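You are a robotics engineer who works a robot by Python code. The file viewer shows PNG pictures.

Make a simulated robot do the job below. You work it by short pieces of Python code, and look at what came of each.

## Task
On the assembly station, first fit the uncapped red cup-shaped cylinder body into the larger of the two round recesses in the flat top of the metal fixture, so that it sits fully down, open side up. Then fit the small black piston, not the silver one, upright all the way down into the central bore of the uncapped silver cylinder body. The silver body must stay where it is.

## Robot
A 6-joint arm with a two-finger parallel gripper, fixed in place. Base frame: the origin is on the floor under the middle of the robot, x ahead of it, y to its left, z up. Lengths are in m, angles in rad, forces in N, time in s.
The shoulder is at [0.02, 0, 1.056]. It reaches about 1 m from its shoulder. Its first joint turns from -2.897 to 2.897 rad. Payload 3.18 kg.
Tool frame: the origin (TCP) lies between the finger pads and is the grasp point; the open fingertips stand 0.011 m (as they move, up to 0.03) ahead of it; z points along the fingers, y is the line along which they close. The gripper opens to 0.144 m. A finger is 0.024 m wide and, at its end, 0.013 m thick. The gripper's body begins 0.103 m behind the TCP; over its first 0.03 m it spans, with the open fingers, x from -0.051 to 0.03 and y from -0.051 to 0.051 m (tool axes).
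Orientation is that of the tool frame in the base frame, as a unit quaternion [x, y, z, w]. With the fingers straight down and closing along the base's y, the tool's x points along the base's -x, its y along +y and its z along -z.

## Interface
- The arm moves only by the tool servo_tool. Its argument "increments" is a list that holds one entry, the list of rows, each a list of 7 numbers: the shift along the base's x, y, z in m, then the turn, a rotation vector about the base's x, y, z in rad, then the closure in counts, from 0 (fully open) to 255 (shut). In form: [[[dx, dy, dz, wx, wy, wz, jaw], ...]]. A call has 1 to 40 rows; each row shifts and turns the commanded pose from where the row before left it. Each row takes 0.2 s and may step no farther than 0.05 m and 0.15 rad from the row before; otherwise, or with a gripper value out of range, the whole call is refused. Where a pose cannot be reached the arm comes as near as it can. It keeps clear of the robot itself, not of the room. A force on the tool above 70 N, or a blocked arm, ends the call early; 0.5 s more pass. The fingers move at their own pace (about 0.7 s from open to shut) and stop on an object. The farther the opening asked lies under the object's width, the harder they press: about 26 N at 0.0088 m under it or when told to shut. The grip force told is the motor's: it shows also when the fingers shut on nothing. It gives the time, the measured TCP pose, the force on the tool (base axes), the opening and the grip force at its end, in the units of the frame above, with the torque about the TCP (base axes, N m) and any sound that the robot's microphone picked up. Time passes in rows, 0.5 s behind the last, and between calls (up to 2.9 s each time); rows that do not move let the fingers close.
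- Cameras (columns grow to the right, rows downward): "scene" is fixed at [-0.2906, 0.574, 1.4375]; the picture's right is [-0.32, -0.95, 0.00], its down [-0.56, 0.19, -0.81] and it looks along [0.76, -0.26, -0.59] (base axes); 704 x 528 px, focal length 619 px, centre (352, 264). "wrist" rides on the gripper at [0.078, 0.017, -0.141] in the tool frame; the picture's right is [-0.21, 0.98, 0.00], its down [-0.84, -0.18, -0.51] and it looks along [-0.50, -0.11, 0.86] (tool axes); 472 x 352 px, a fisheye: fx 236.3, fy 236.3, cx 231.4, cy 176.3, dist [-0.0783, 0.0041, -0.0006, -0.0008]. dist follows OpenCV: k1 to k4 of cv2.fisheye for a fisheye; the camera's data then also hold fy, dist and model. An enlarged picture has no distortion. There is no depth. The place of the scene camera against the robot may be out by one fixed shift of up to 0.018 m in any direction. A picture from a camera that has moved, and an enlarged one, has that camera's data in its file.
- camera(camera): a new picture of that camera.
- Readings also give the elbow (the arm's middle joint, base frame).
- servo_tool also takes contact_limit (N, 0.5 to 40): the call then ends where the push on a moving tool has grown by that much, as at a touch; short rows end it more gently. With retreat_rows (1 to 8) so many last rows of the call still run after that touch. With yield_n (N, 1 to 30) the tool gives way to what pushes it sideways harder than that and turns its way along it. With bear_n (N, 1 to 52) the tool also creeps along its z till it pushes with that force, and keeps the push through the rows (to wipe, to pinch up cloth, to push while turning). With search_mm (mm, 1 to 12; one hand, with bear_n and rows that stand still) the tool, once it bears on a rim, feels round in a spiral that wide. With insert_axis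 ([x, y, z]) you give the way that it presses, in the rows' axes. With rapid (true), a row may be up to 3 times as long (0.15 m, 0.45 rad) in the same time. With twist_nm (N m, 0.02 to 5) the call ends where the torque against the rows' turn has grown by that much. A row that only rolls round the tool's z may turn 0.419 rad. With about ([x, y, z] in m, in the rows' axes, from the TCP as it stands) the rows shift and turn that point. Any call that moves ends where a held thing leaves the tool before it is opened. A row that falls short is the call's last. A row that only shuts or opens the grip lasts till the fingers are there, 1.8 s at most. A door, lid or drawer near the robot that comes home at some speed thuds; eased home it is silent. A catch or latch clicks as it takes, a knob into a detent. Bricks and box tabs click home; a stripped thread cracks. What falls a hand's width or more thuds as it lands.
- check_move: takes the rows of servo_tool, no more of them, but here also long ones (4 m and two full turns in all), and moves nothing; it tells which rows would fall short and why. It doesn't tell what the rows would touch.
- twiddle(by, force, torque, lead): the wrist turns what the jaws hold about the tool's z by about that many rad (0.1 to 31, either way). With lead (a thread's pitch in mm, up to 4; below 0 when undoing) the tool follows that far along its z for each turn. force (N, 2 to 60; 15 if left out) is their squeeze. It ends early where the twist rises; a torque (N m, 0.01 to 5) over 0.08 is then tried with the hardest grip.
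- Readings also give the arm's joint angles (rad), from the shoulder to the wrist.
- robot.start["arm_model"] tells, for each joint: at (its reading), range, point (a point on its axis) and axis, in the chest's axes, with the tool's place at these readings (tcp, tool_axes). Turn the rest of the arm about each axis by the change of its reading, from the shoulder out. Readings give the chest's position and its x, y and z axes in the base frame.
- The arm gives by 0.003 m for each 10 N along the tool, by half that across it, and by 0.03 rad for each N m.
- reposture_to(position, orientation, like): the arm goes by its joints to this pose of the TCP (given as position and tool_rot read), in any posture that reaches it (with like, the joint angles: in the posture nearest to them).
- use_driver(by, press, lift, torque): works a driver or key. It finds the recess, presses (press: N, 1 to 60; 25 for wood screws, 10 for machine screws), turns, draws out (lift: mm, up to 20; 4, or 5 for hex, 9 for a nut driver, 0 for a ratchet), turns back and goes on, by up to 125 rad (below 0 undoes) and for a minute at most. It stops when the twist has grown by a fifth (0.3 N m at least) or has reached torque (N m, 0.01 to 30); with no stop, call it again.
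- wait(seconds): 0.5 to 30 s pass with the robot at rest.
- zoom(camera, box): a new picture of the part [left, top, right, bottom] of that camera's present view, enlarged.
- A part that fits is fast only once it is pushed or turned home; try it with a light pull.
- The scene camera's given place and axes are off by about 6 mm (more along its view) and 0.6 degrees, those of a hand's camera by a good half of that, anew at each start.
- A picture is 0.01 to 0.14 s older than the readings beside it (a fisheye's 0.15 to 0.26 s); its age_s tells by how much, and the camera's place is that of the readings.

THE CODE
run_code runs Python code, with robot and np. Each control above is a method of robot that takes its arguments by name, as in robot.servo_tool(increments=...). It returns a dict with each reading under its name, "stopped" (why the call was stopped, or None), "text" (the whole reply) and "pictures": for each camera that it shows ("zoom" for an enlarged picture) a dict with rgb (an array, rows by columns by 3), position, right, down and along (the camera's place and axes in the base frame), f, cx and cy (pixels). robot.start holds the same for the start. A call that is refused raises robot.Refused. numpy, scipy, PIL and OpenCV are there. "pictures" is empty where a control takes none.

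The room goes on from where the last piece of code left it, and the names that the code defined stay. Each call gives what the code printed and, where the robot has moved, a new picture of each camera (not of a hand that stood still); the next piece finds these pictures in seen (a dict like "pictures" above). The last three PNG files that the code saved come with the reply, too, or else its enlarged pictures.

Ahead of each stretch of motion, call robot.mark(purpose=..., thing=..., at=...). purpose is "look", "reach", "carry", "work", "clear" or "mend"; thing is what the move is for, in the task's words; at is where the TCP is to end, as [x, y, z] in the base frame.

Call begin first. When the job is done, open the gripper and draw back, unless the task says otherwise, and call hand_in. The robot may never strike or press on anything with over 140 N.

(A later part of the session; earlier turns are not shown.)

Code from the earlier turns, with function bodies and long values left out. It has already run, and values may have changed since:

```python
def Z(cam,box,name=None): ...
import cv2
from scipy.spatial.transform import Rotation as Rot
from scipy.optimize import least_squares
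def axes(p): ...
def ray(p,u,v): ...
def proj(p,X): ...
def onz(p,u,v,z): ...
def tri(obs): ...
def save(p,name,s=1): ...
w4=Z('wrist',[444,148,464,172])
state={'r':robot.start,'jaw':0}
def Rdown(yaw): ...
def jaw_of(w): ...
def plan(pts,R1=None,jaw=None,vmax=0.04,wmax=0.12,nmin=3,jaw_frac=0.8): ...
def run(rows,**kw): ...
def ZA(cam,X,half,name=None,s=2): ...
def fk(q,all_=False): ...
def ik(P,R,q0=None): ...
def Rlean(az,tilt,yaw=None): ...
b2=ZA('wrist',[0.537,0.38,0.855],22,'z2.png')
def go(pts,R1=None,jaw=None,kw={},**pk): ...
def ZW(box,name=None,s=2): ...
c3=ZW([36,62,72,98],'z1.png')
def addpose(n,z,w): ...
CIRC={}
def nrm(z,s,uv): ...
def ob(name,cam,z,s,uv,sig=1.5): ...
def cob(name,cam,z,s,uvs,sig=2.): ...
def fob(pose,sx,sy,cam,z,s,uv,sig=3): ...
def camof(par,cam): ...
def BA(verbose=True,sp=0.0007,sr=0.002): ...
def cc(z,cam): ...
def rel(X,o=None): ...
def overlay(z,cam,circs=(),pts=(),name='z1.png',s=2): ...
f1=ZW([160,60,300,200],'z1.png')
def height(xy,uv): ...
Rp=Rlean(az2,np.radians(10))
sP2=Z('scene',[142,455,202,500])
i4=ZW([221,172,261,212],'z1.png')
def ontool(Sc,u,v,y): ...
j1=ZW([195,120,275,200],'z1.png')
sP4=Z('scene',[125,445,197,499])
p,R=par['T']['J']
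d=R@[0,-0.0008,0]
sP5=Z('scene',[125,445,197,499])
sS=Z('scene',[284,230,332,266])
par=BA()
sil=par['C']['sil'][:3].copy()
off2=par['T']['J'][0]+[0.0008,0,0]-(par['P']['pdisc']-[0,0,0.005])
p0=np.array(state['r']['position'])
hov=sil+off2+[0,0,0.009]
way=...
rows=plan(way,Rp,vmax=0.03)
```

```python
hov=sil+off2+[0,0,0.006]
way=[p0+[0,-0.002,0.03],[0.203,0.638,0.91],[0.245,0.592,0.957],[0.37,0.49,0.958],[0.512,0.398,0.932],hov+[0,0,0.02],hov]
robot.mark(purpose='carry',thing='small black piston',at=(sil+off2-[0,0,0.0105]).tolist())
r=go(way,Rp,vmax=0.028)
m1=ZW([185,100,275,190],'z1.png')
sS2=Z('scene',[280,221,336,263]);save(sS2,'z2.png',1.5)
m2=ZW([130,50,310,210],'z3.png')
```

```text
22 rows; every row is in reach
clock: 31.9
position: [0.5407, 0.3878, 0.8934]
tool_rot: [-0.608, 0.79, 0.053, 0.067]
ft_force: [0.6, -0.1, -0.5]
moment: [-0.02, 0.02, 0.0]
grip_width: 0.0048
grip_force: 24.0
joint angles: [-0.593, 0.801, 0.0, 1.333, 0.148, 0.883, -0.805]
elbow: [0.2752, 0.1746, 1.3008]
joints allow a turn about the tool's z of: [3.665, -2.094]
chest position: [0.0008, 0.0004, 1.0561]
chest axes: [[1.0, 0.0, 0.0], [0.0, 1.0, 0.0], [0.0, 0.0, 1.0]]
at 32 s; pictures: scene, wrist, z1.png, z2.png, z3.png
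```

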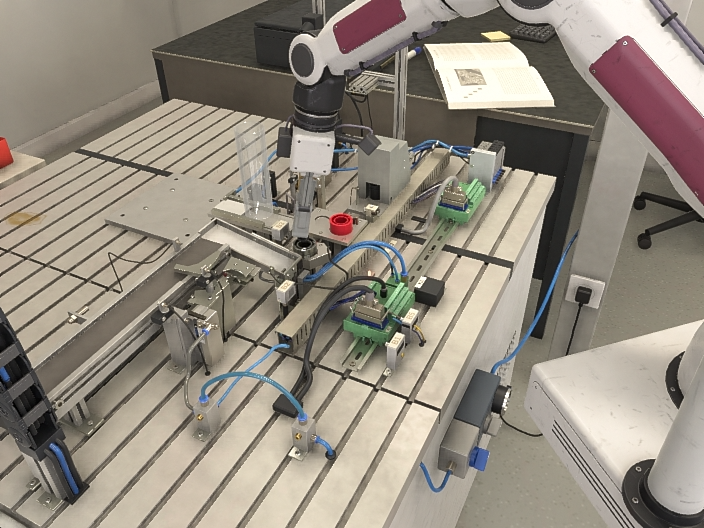

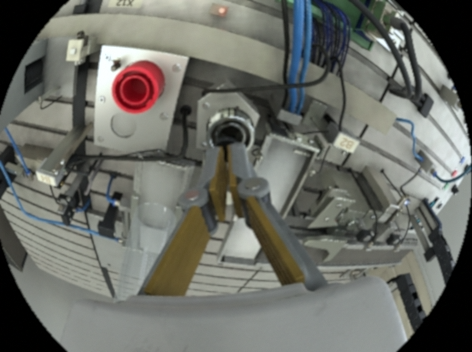

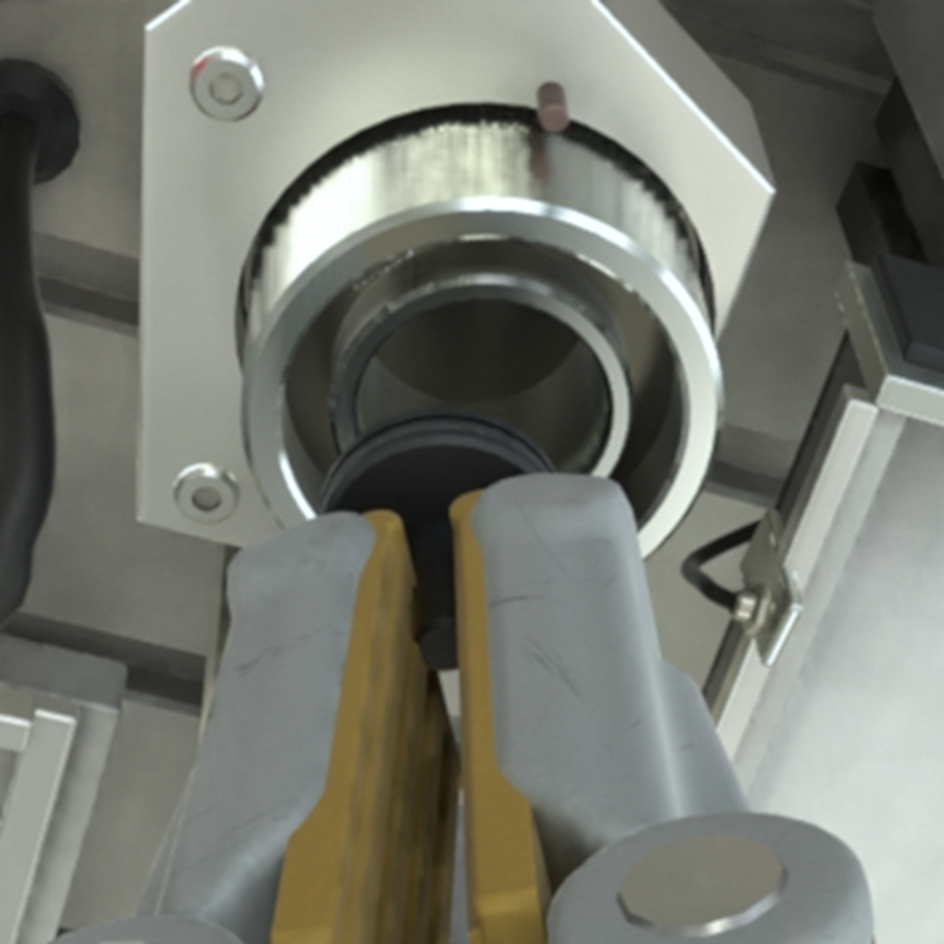

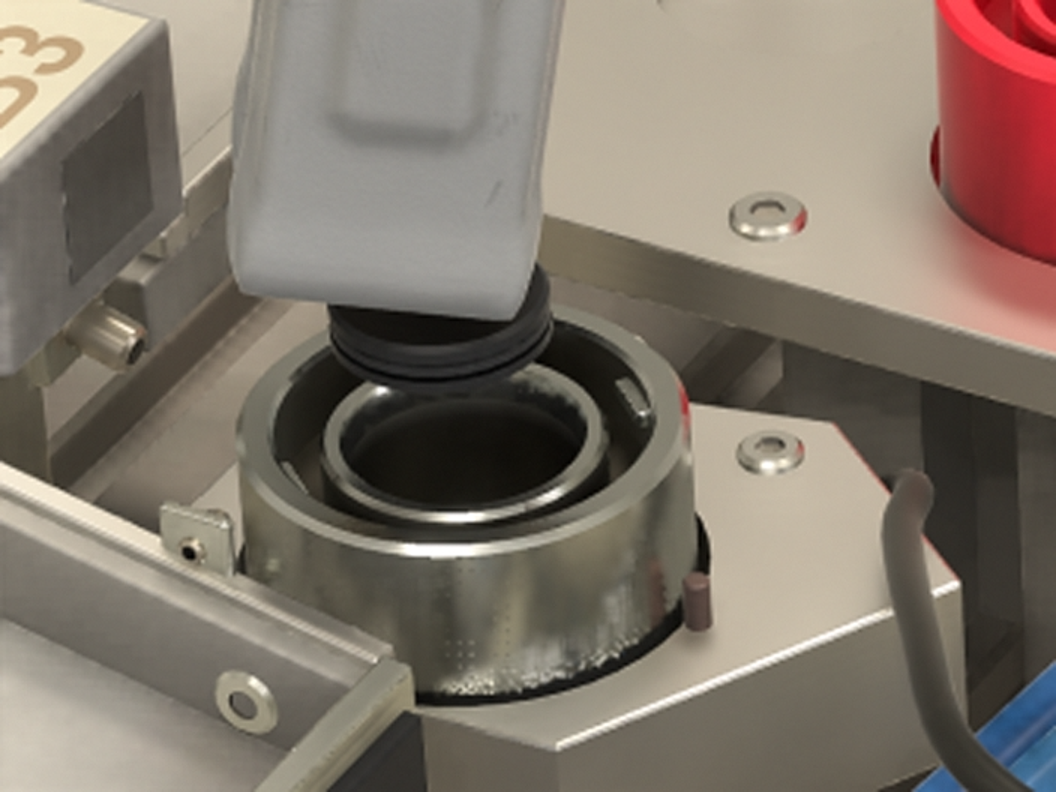

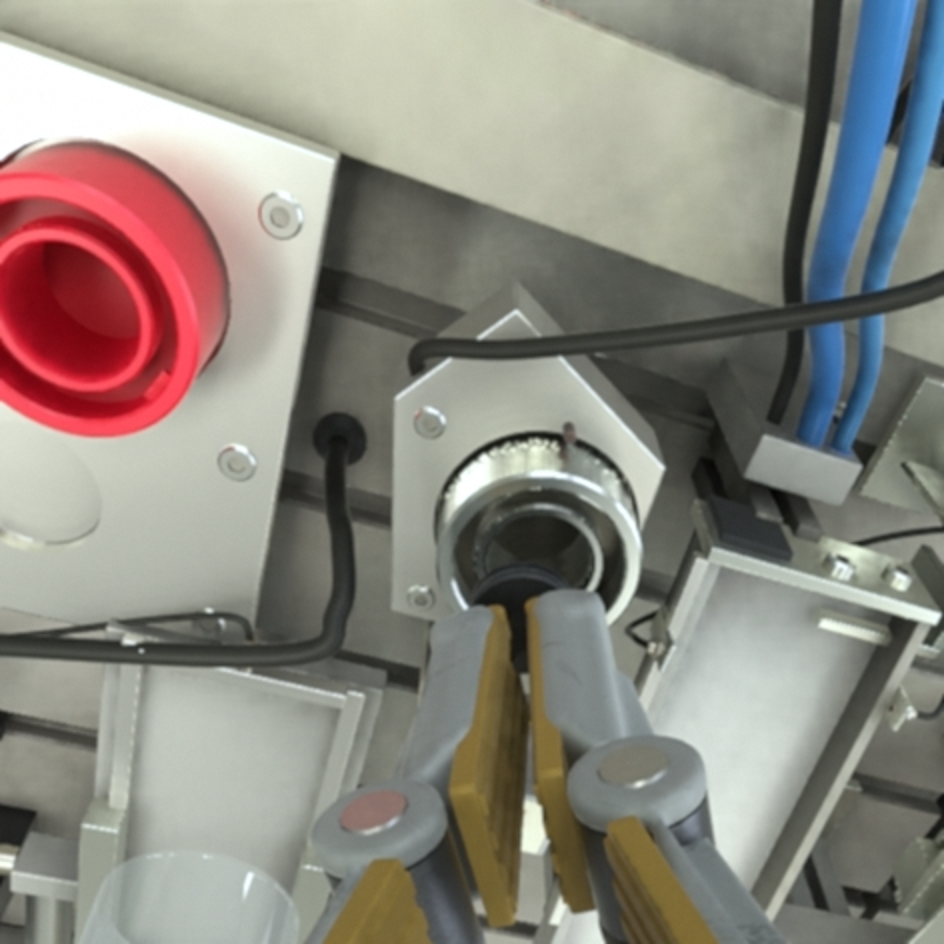

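```python
def bright(z,g=0.55):
    z=dict(z);z['rgb']=(255*(z['rgb']/255.)**g).astype(np.uint8);return z
m3=ZW[0] if False else ZW([208,120,250,162]);save(bright(m3),'z1.png',2)
sS3=Z('scene',[292,231,320,252]);save(bright(sS3),'z2.png',1.5)
save(bright(j1),'z3.png',2)
```

```text
at 32 s; pictures: z1.png, z2.png, z3.png
```

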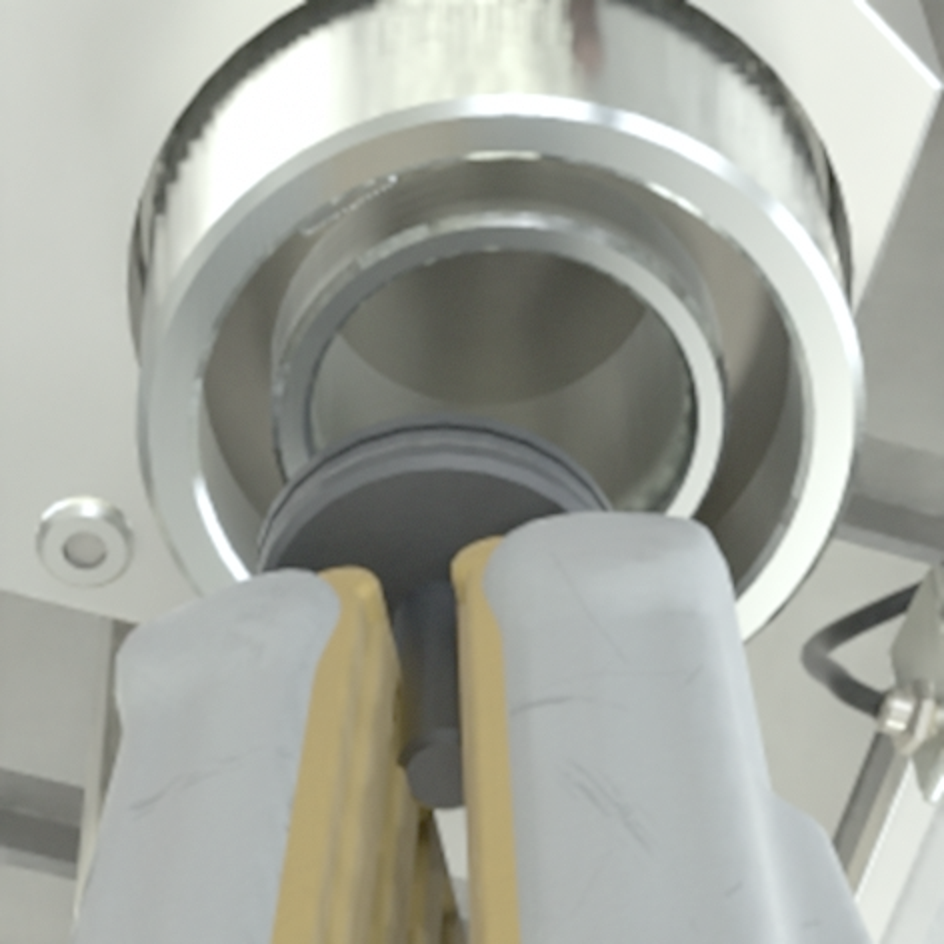

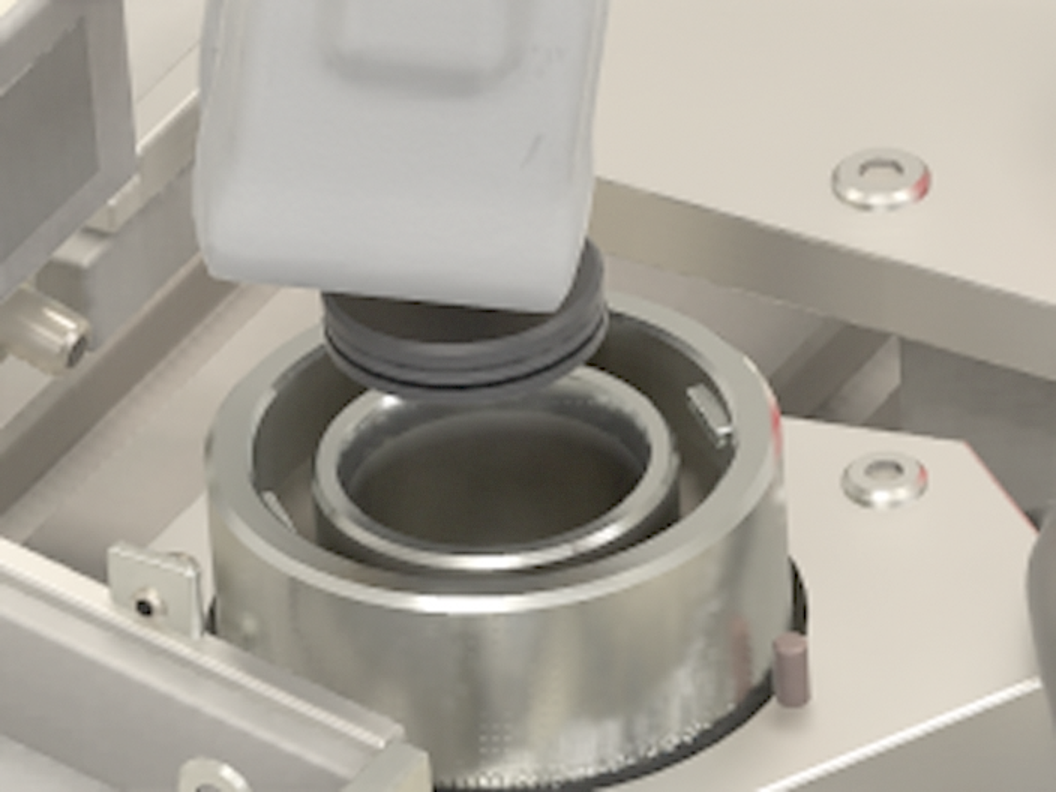

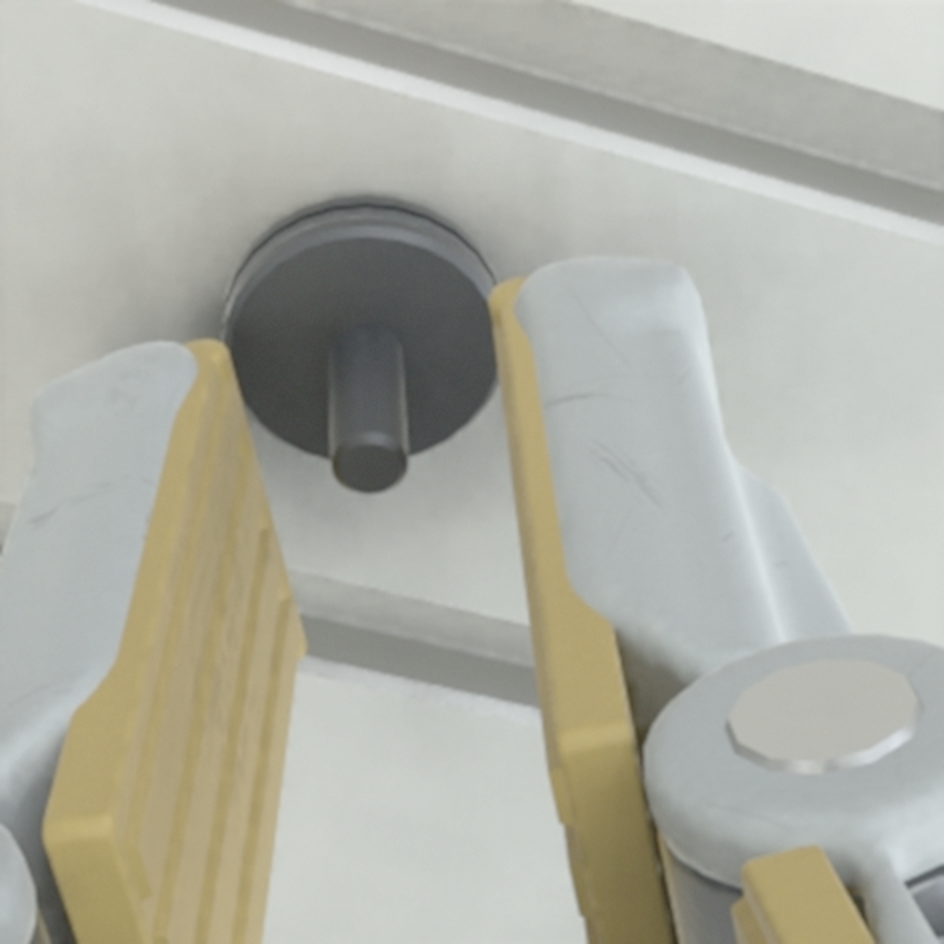

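```python
addpose('M',m1,0.0048)
ob('s6','M',m1,2,(227,87),2);ob('s7','M',m1,2,(206,496),2);ob('s7','B',b2,2,(426,672),4);ob('s7','A',w4,2,(516,507),4);ob('bpin','M',m1,2,(554,118),2)
ob('s1','M',m2,2,(281,217));ob('s2','M',m2,2,(237,463));ob('k1','M',m2,2,(337,158),3)
ob('k3','M',m1,2,(773,191),3);ob('k3','S',sS,1.5,(562,673),4);ob('k3','B',b2,2,(289,219),4);ob('k3','C',c3,2,(585,248),4)
cob('sil','M',m3,2,[(201,400),(804,415),(505,160),(660,196),(760,280),(240,290),(208,490),(780,525)],4)
CIRC['bore']=[0.5367,0.3867,0.8465,0.0108]
cob('bore','M',m3,2,[(309,415),(697,410),(500,249),(400,277),(341,330),(600,270),(660,320),(672,500)],3)
cob('bore','S',sS3,1.5,[(335,475),(654,455),(495,550),(400,533),(600,526),(355,508),(640,495)],4)
cob('bore','B',b2,2,[(316,515),(531,445),(465,380),(385,586),(360,424)],3)
CIRC['gM']=[0.54,0.388,0.857,0.0098]
cob('gM','M',m3,2,[(440,427),(380,433),(320,462),(275,512),(500,433),(560,462),(600,503)],3)
cob('gM','S',sS3,1.5,[(465,385),(410,380),(360,362),(330,333),(520,376),(570,354),(602,322)],3)
CIRC['gJ']=[0.2007,0.6576,0.783,0.0098]
cob('gJ','J',j1,2,[(360,204),(300,217),(250,258),(226,310),(420,216),(470,252)],3)
cob('gJ','S',sP2,1.5,[(270,560),(210,545),(174,507),(350,545),(420,494),(456,420)],3)
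CIRC['floor']=[0.5367,0.3867,0.827,0.0103]
par_=None
CIRC.pop('floor')
par=BA();bore=par['C']['bore'];gM=par['C']['gM'];print('offset',gM[:3]-bore[:3],par['P']['pdisc'],par['P']['ptop'])
Mc=cc(m3,'M')
for dz in (0.017,0.018,0.019,0.02,0.021): print(dz,[np.linalg.norm(onz(Mc,u/2,v/2,bore[2]-dz)[:2]-bore[:2]).round(4) for u,v in [(345,338),(400,381),(490,403),(580,380),(640,320)]])
cs=[bore,gM,par['C']['sil']]
overlay(bright(m3),'M',cs);overlay(bright(sS3),'S',cs,name='z2.png',s=1.5)
print('stem top',onz(Mc,440/2,775/2,gM[2]+(par['P']['ptop'][2]-par['C']['gJ'][2]))-gM[:3])
```

```text
cost 134.1884425664146 393
scene [-0.0015 -0.005   0.     -0.008  -0.0107  0.0022] [0.0013 0.0018 0.0025 0.0023 0.0019 0.0016]
mount [ 0.0008  0.0028  0.0032  0.0022 -0.0022 -0.0021] [0.0005 0.0003 0.0013 0.002  0.0014 0.0012]
A [-0.0005 -0.0007  0.001   0.0021  0.0001  0.0008]
B [ 0.0012 -0.0001  0.0007  0.001  -0.0006 -0.0006]
C [ 0.0005 -0.0017 -0.0002 -0.0016  0.0007 -0.0037]
D [-0.001   0.0004  0.0001 -0.0001  0.0006 -0.0003]
E [ 0.0004  0.0004 -0.0005  0.0002  0.0012  0.0004]
F [-0.0015  0.0005  0.0011  0.002   0.0001  0.0011]
G [ 0.0003  0.0002 -0.0002  0.      0.0008 -0.0007]
I [0.0008 0.0001 0.0006 0.0004 0.0001 0.0011]
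J [-0.0002  0.0004  0.0005 -0.0009 -0.0012  0.0008]
M [ 0.0003 -0.0003 -0.0002  0.0006 -0.0013  0.0006]
hw 0.011984754114699311 {'A': array([0.0071, 0.0005]), 'B': array([0.0254, 0.0007]), 'C': array([0.0261, 0.0002]), 'D': array([0.0271, 0.0004]), 'E': array([ 0.0274, -0.0002]), 'I': array([0.0264, 0.    ]), 'J': array([0.0265, 0.0002])}
red [0.4773 0.6156 0.8939 0.0166] [0.0005 0.0006 0.0015 0.0001]
sil [0.5366 0.3865 0.848  0.0167] [0.0004 0.0004 0.0014 0.0001]
rec [0.5806 0.3091 0.8327 0.0211] [0.0004 0.0004 0.0014 0.0001]
hF [0.5809 0.312  0.8808 0.0165] [0.0005 0.0005 0.0014 0.0002]
hFb [0.5809 0.3118 0.8562 0.0194] [0.0004 0.0005 0.0014 0.0003]
hG [0.5821 0.3083 0.8573 0.0166] [0.0005 0.0005 0.0014 0.0002]
ring [0.5367 0.3865 0.8466 0.0126] [0.0004 0.0004 0.0014 0.0001]
bore [0.5365 0.3865 0.8464 0.0107] [0.0004 0.0004 0.0014 0.0001]
gM [0.5411 0.3874 0.8567 0.0093] [0.0004 0.0004 0.0014 0.0001]
gJ [0.201  0.6577 0.7834 0.0096] [0.0005 0.0006 0.0019 0.0001]
[('poseC', np.float64(2.4)), ('poseE', np.float64(2.1)), ('poseF', np.float64(2.2)), ('k1S', np.float64(2.4)), ('fCS', np.float64(2.1)), ('credC', np.float64(2.6)), ('credS', np.float64(2.4)), ('csilB', np.float64(2.2)), ('chFbS', np.float64(2.2)), ('chGG', np.float64(2.0)), ('cgMM', np.float64(2.2)), ('cgMS', np.float64(3.8))]
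offset [0.0046 0.0009 0.0103] [0.2008 0.6575 0.7871] [0.2008 0.6576 0.8007]
0.017 [np.float64(0.0097), np.float64(0.0089), np.float64(0.0084), np.float64(0.0087), np.float64(0.0092)]
0.018 [np.float64(0.0099), np.float64(0.0093), np.float64(0.009), np.float64(0.0092), np.float64(0.0095)]
0.019 [np.float64(0.0102), np.float64(0.0098), np.float64(0.0096), np.float64(0.0097), np.float64(0.0098)]
0.02 [np.float64(0.0105), np.float64(0.0102), np.float64(0.0102), np.float64(0.0102), np.float64(0.0101)]
0.021 [np.float64(0.0108), np.float64(0.0107), np.float64(0.0108), np.float64(0.0107), np.float64(0.0104)]
stem top [0.0006 0.0004 0.0173]
at 32 s; pictures: z1.png, z2.png
```

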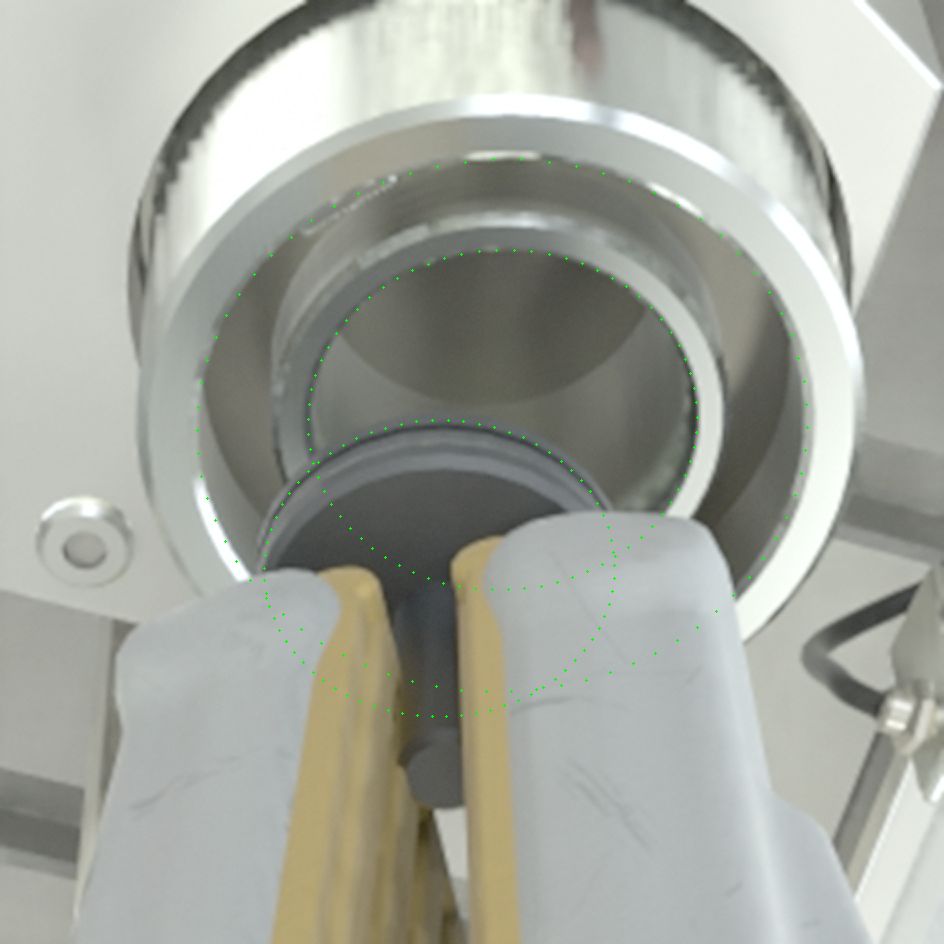

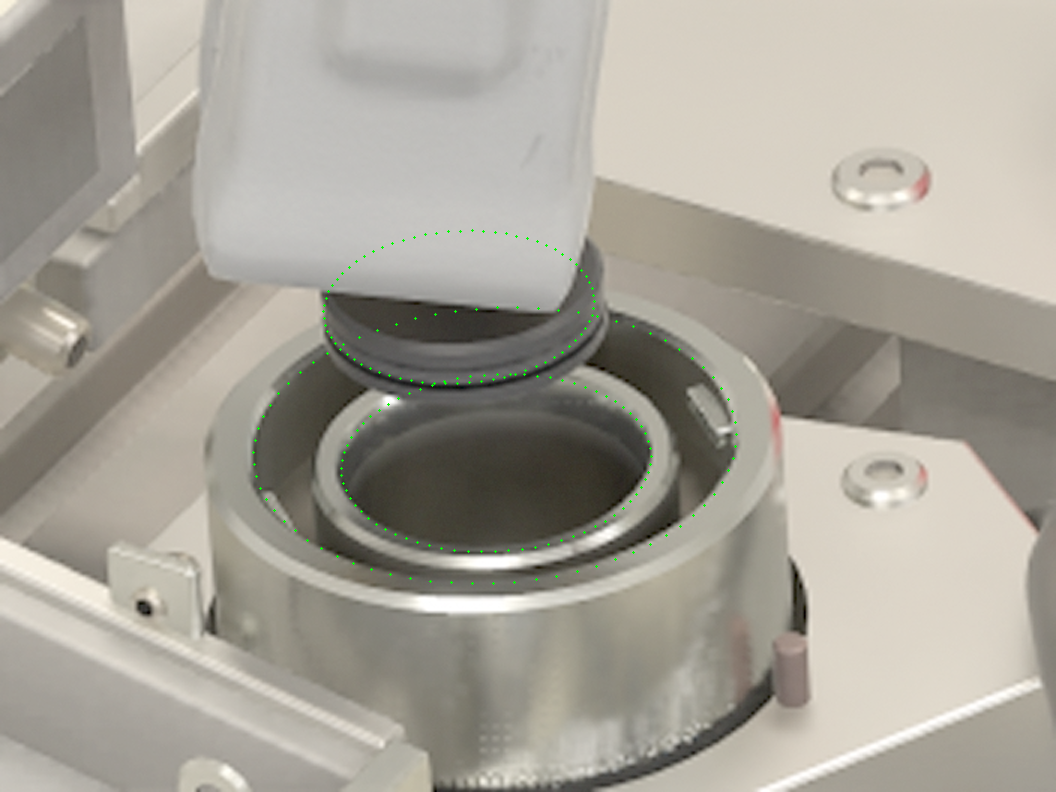

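```python
from scipy.ndimage import map_coordinates,gaussian_filter
def snap(z,s,uvs,ctr,mode,rng=5):
    # refine hand-picked points along the direction from ctr: darkest line or strongest edge
    g=gaussian_filter(np.sqrt(z['rgb'].astype(float).mean(2)),0.8);out=[]
    for uv in np.array(uvs,float)/s:
        n=uv-np.array(ctr)/s;n/=np.linalg.norm(n);t=np.arange(-rng,rng+.01,0.1);tn=np.array([-n[1],n[0]])
        pr=np.mean([map_coordinates(g,(uv+k*tn+t[:,None]*n-0.5)[:,::-1].T,order=1) for k in(-1,0,1)],0)
        i=np.argmin(pr) if mode=='dark' else np.argmax(np.gradient(pr)*mode)
        out.append((uv+t[i]*n)*s)
    return np.array(out)
def dens(uvs,n=25):
    from scipy.interpolate import CubicSpline
    u=np.array(uvs,float);t=np.r_[0,np.cumsum(np.linalg.norm(np.diff(u,axis=0),axis=1))];return CubicSpline(t,u)(np.linspace(0,t[-1],n))
def cres(cam,z,s,uvs,C):
    p=cc(z,cam);a=np.linspace(0,2*np.pi,1500);P=proj(p,np.c_[C[0]+C[3]*np.cos(a),C[1]+C[3]*np.sin(a),np.full(len(a),C[2])])*s
    ct=P.mean(0);T=np.gradient(P,axis=0);N=np.c_[T[:,1],-T[:,0]];N/=np.linalg.norm(N,axis=1)[:,None]
    i=np.linalg.norm(uvs[:,None]-P[None],axis=2).argmin(1);return ((uvs-P[i])*N[i]).sum(1)
def cfit(obs,C0,r=None):
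    f=lambda x:np.concatenate([cres(*o,np.r_[x[:3],r or x[3]]) for o in obs])
    s=least_squares(f,np.array(C0,float),x_scale=1e-3,diff_step=None,loss='soft_l1');return s.x,np.sqrt(np.mean(s.fun**2))
eM=snap(m3,2,dens([(275,512),(320,462),(380,433),(440,427),(500,433),(560,462),(598,501)]),(437,620),'dark',3)
eS=snap(sS3,1.5,dens([(345,350),(360,362),(410,380),(465,385),(520,376),(570,354),(595,332)]),(467,220),'dark',3)
eJ=snap(j1,2,dens([(232,292),(250,258),(300,217),(360,204),(420,216),(470,252)]),(362,350),'dark',2.5)
eP=snap(sP2,1.5,dens([(180,517),(210,545),(270,560),(350,545),(420,494),(450,445)]),(300,400),'dark',3)
CJ,e=cfit([('J',j1,2,eJ),('S',sP2,1.5,eP)],par['C']['gJ']);print(CJ,e)
for rr in (None,CJ[3]):
    C,e=cfit([('M',m3,2,eM),('S',sS3,1.5,eS)],gM,rr);print(C,e,C[:3]-bore[:3])
print('m1 vs m3',nrm(m1,2,(206,496)),nrm(m3,2,(84,548)),'sS2 vs sS3',nrm(sS2,1.5,(517,319)),nrm(sS3,1.5,(559,311)),nrm(sS2,1.5,(770,446)),nrm(sS3,1.5,(885,471)),nrm(sS,1.5,(811,322)))
overlay(bright(m3),'M',[bore,np.r_[C[:3],CJ[3]]]);overlay(bright(sS3),'S',[bore,np.r_[C[:3],CJ[3]]],name='z2.png',s=1.5)
pM,RM=par['T']['M'];pJ,RJ=par['T']['J'];print('in tool',(C[:3]-pM)@RM,(CJ[:3]-pJ)@RJ)
```

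```text
[0.2008 0.6576 0.7839 0.0097] 0.3494638110496983
[0.5411 0.3876 0.8563 0.0092] 3.7947277270862507 [0.0046 0.0012 0.0099]
[0.5414 0.3881 0.8567 0.0093] 4.562919118089095 [0.0049 0.0016 0.0103]
m1 vs m3 [[-0.1206 -0.1317]] [[-0.1206 -0.1313]] sS2 vs sS3 [[-0.072  -0.0422]] [[-0.0723 -0.0421]] [[-0.0504 -0.0313]] [[-0.0503 -0.0313]] [[-0.0503 -0.0313]]
in tool [ 0.0057 -0.0003  0.0361] [ 0.0067 -0.001   0.0365]
at 32 s; pictures: z1.png, z2.png
```

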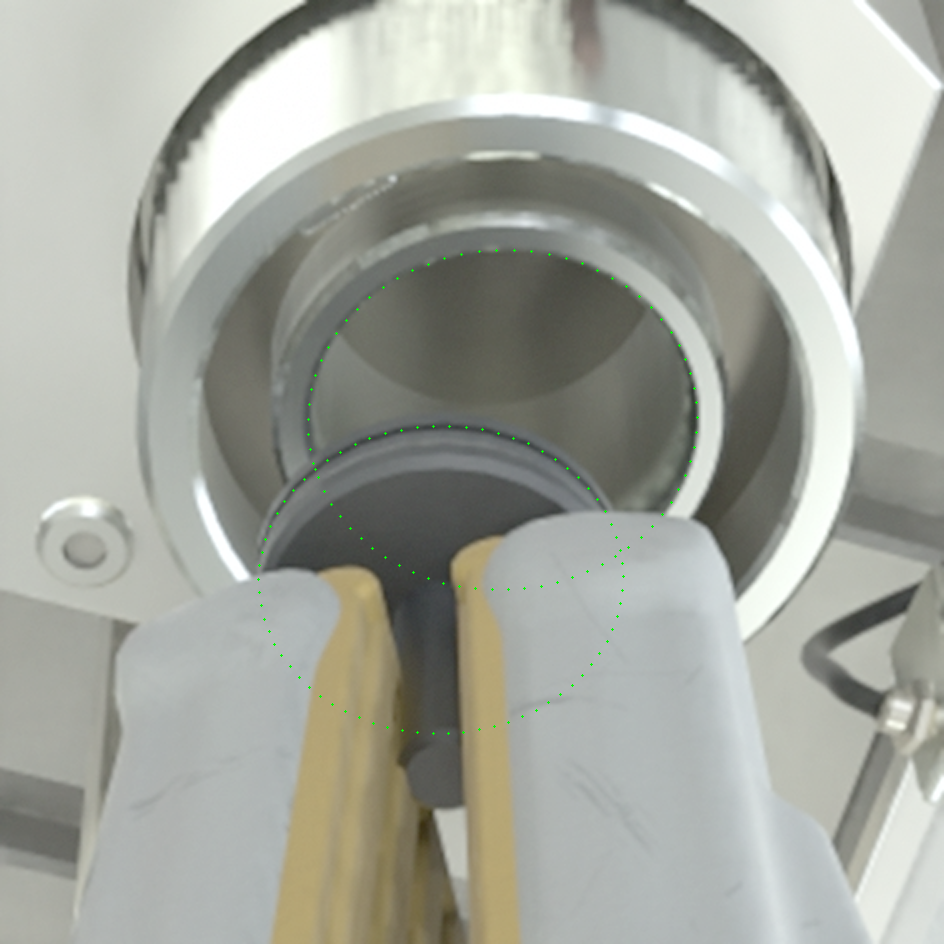

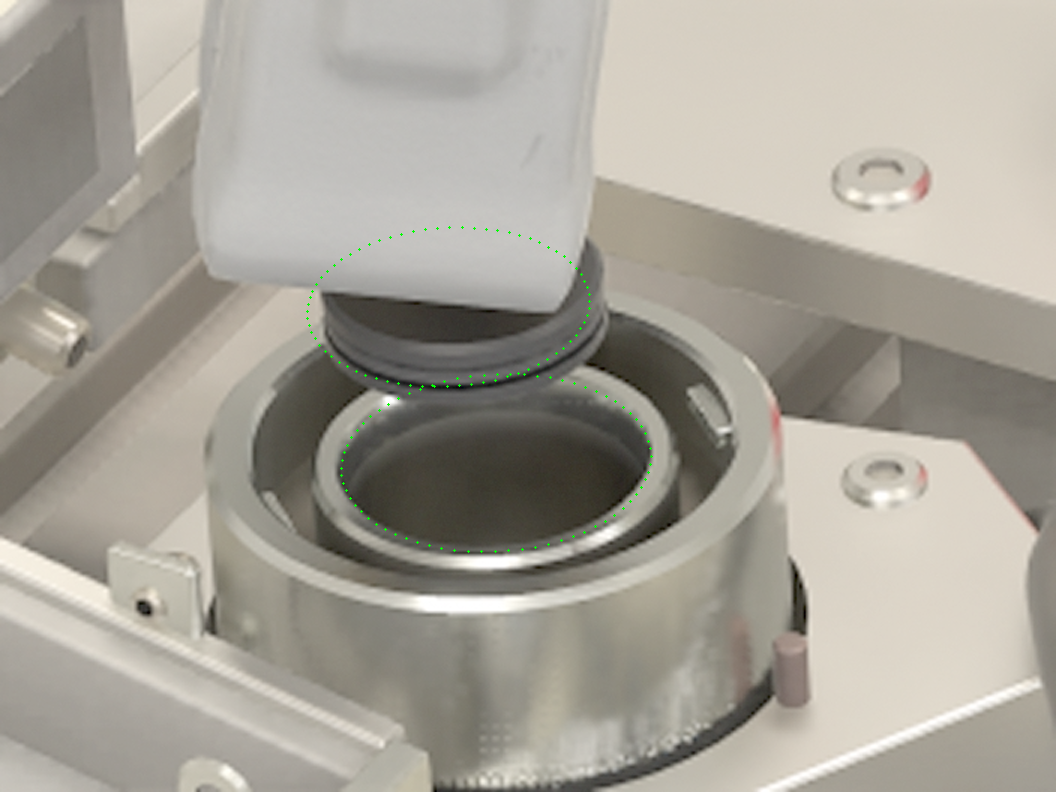

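```python
r=robot.wait(seconds=0.5);print(r['text']);state['r']=r
m4=ZW([208,120,250,162]);sS4=Z('scene',[292,231,320,252])
def shift(a,b,box):
    x0,y0,x1,y1=box;A=np.sqrt(a['rgb'].mean(2)).astype(np.float32);B=np.sqrt(b['rgb'].mean(2)).astype(np.float32)
    res=cv2.matchTemplate(B,A[y0:y1,x0:x1],cv2.TM_CCOEFF_NORMED);_,mx,_,(x,y)=cv2.minMaxLoc(res)
    f=lambda a,b,c:0.5*(a-c)/(a-2*b+c)
    return np.array([x-x0+f(*res[y,x-1:x+2]),y-y0+f(*res[y-1:y+2,x])]),mx
print('wrist bore',shift(m3,m4,(100,40,400,190)),'wrist piston',shift(m3,m4,(150,225,290,400)))
print('scene piston',shift(sS3,sS4,(225,150,395,250)),'scene body',shift(sS3,sS4,(150,320,550,480)))
overlay(bright(m4),'M',[bore,np.r_[C[:3],CJ[3]]]);overlay(bright(sS4),'S',[bore,np.r_[C[:3],CJ[3]]],name='z2.png',s=1.5)
```

```text
clock: 32.4
position: [0.5407, 0.3878, 0.8934]
tool_rot: [-0.608, 0.79, 0.053, 0.067]
ft_force: [0.1, -0.1, 0.1]
mean force: [0.13, 0.54, 0.02]
moment: [0.01, -0.02, 0.0]
grip_width: 0.0048
grip_force: 24.3
joint angles: [-0.593, 0.803, 0.0, 1.333, 0.148, 0.885, -0.805]
elbow: [0.2752, 0.1746, 1.3008]
chest position: [0.0008, 0.0004, 1.0561]
chest axes: [[1.0, 0.0, 0.0], [0.0, 1.0, 0.0], [0.0, 0.0, 1.0]]
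wrist bore (array([ 1.0494, 11.3209], dtype=float32), 0.9899444580078125) wrist piston (array([0.0019, 0.0332], dtype=float32), 0.9991202354431152)
scene piston (array([-0.7306, -0.4557], dtype=float32), 0.9960085153579712) scene body (array([-0.002 , -0.0054], dtype=float32), 0.9996562004089355)
at 32 s; pictures: scene, wrist, z1.png, z2.png
```

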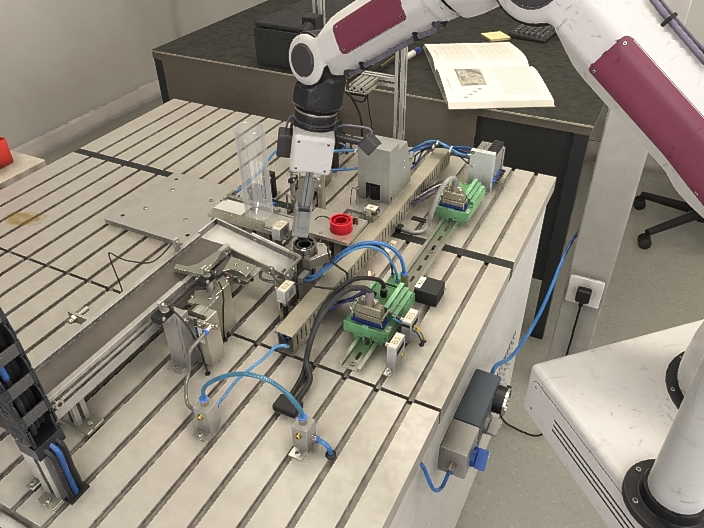

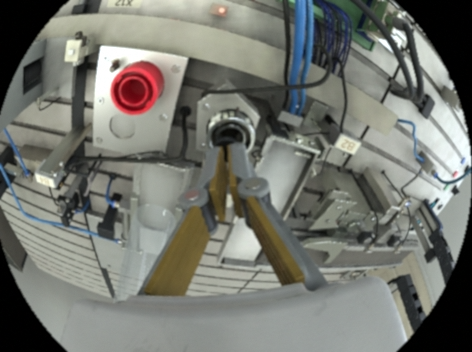

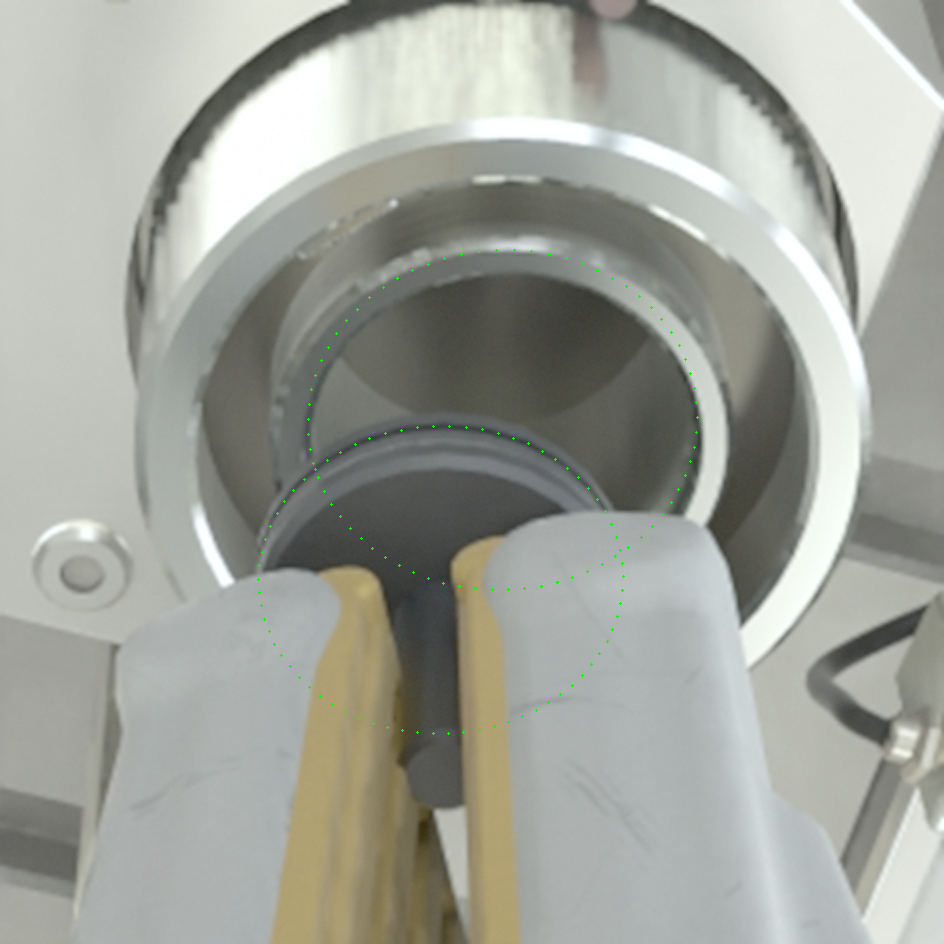

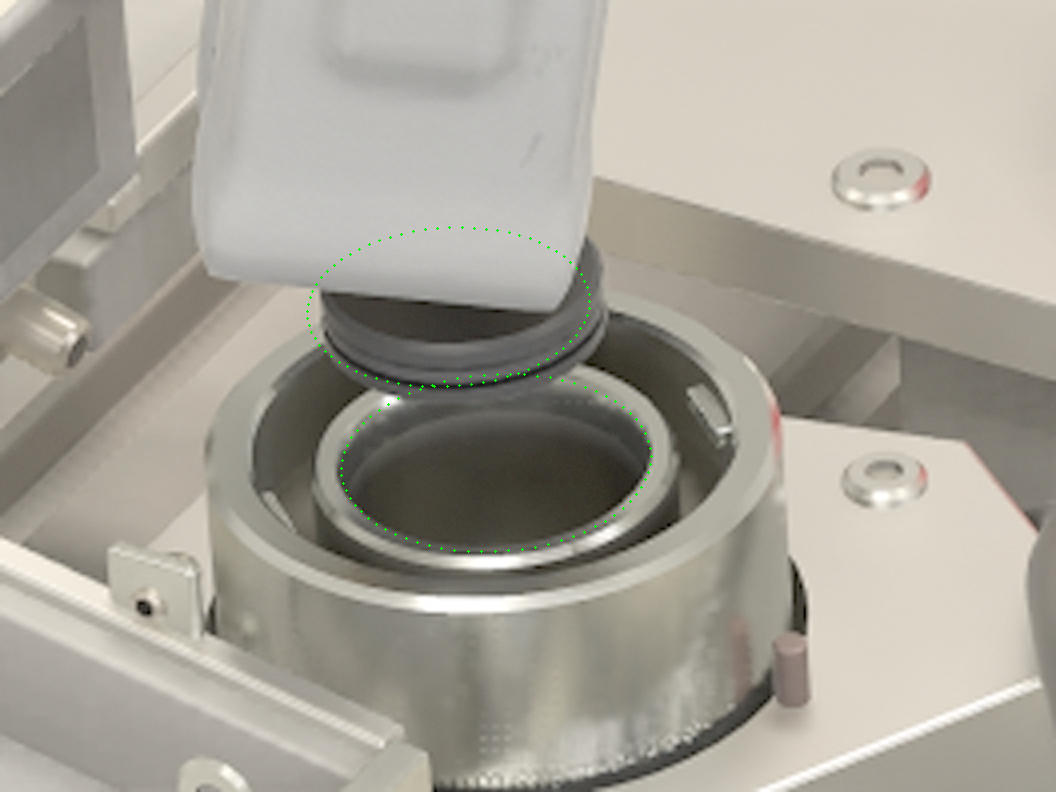

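```python
silC=par['C']['sil'].copy();boreC=par['C']['bore'].copy();s7=par['P']['s7'].copy();TM=(pM.copy(),RM.copy());rg=CJ[3]
def local(zw,eb,es,uv7,zs,eg,intool=None):
    def f(x):
        Rn=Rot.from_rotvec(x[6:9]).as_matrix()@TM[1];par['T']['X']=(TM[0]+x[:3],Rn);Cg=np.r_[TM[0]+x[:3]+Rn@x[3:6],rg]
        o=[cres('X',zw,2,eb,boreC),cres('X',zw,2,eM,Cg),x[6:9]/0.004]
        if es is not None: o.append(0.5*cres('X',zw,2,es,silC))
        if uv7 is not None: o.append(proj(cc(zw,'X'),s7)[0]*2-uv7)
        if eg is not None: o.append(cres('S',zs,1.5,eg,Cg))
        if intool is not None: o.append((x[3:6]-intool)/0.00005)
        return np.concatenate(o)
    s=least_squares(f,np.r_[np.array(state['r']['position'])-TM[0],0.0057,-0.0003,0.0361,0,0,0],x_scale=1e-3,loss='soft_l1',f_scale=2);f(s.x)
    p,R=par['T']['X'];Cg=p+R@s.x[3:6];print('rms',np.sqrt(np.mean(s.fun**2)),s.x,'offset mm',((Cg-boreC[:3])*1000).round(2))
    cs=[boreC,silC,np.r_[Cg,rg]];overlay(bright(zw),'X',cs);overlay(bright(zs),'S',cs,name='z2.png',s=1.5)
    return Cg,s.x[3:6]
eb=snap(m4,2,dens([(318,390),(341,352),(400,299),(500,271),(600,292),(662,342),(698,420)]),(503,440),1,3)
eg=snap(sS4,1.5,eS,(467,220),'dark',3)
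Cg,intool=local(m4,eb,np.array([(201,420),(809,435),(505,183),(664,219),(763,302),(240,312)],float),np.array([81,572]),sS4,eg)
```

```text
rms 1.7456085786203448 [ 0.      0.0013 -0.0028  0.0066  0.      0.033  -0.0276  0.0005  0.0117] offset mm [ 4.22  0.63 10.47]
at 32 s; pictures: z1.png, z2.png
```

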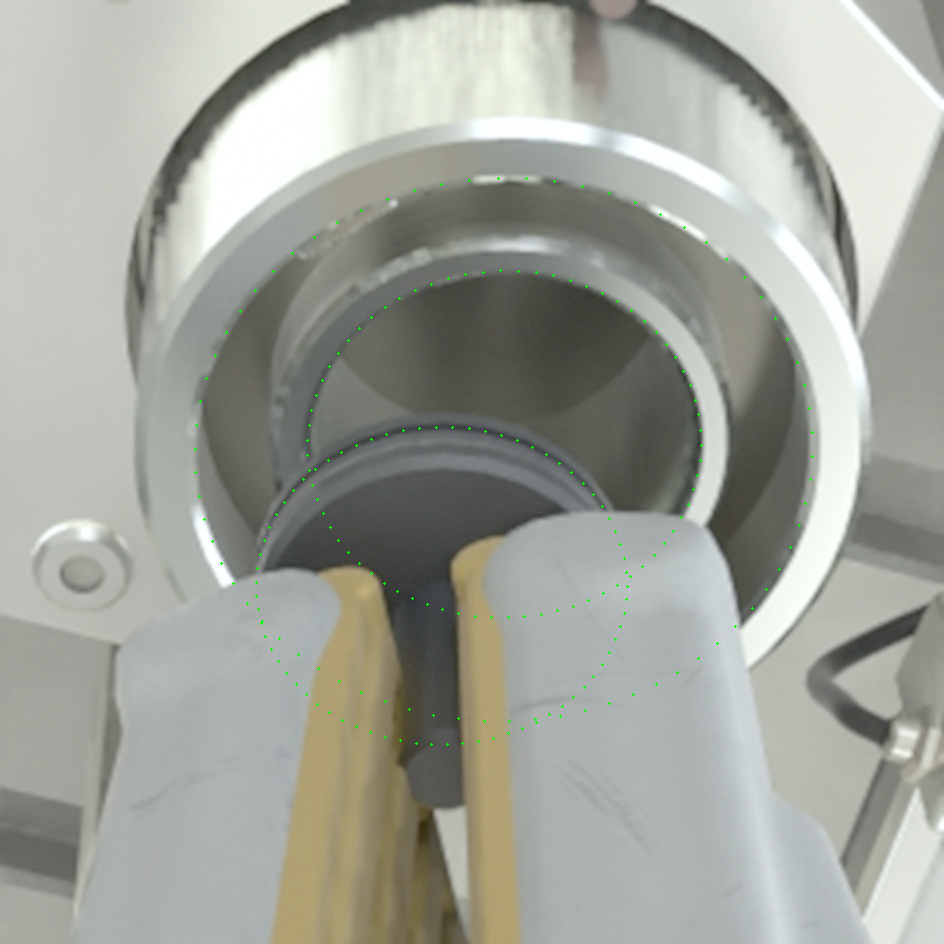

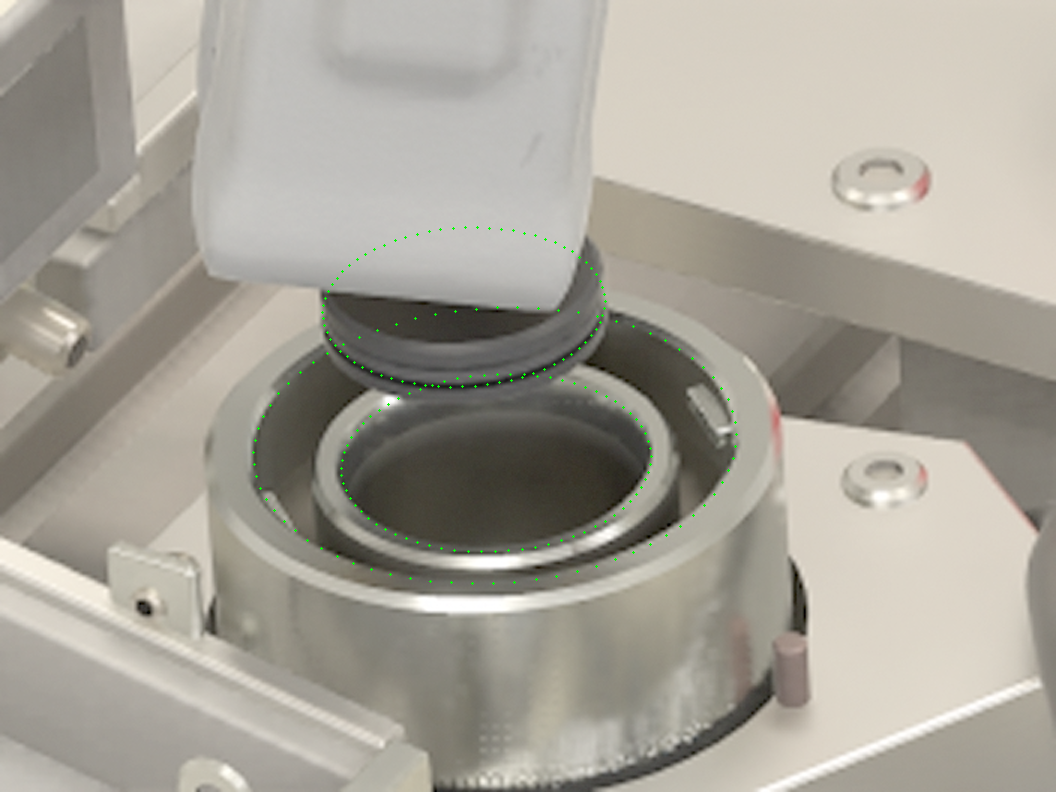

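```python
p0=np.array(state['r']['position'])
robot.mark(purpose='carry',thing='small black piston',at=(p0+[-0.0042,-0.0006,-0.018]).tolist())
rows=[[-0.0021,-0.0003,-0.002,0,0,0,255],[-0.0021,-0.00025,-0.002,0,0,0,255],[0,0,-0.002,0,0,0,255],[0,0,-0.001,0,0,0,255],[0,0,0,0,0,0,255]]
r=run(rows,contact_limit=3);print(np.array(r['position'])-p0)
m5=ZW([208,120,250,162]);sS5=Z('scene',[292,231,320,252]);save(bright(m5),'z1.png',2);save(bright(sS5),'z2.png',1.5)
print('wrist bore',shift(m4,m5,(100,50,400,190)),'wrist piston',shift(m4,m5,(150,225,290,400)))
print('scene piston',shift(sS4,sS5,(225,150,395,250)),'scene body',shift(sS4,sS5,(150,380,550,480)))
```

```text
clock: 33.6
position: [0.5337, 0.3867, 0.8866]
tool_rot: [-0.608, 0.79, 0.053, 0.067]
ft_force: [0.1, -0.3, 0.5]
moment: [0.02, -0.03, -0.01]
grip_width: 0.0048
grip_force: 24.0
joint angles: [-0.597, 0.796, 0.0, 1.365, 0.152, 0.859, -0.806]
elbow: [0.2735, 0.174, 1.3051]
joints allow a turn about the tool's z of: [3.665, -2.094]
chest position: [0.0008, 0.0004, 1.0561]
chest axes: [[1.0, 0.0, 0.0], [0.0, 1.0, 0.0], [0.0, 0.0, 1.0]]
[-0.007  -0.0011 -0.0068]
wrist bore (array([-31.9917,  56.6205], dtype=float32), 0.9326483607292175) wrist piston (array([0.0098, 0.0273], dtype=float32), 0.99869704246521)
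scene piston (array([31.7025, 75.5692], dtype=float32), 0.9762963652610779) scene body (array([ 0.0953, -0.0638], dtype=float32), 0.9854332208633423)
at 34 s; pictures: scene, wrist, z1.png, z2.png
```

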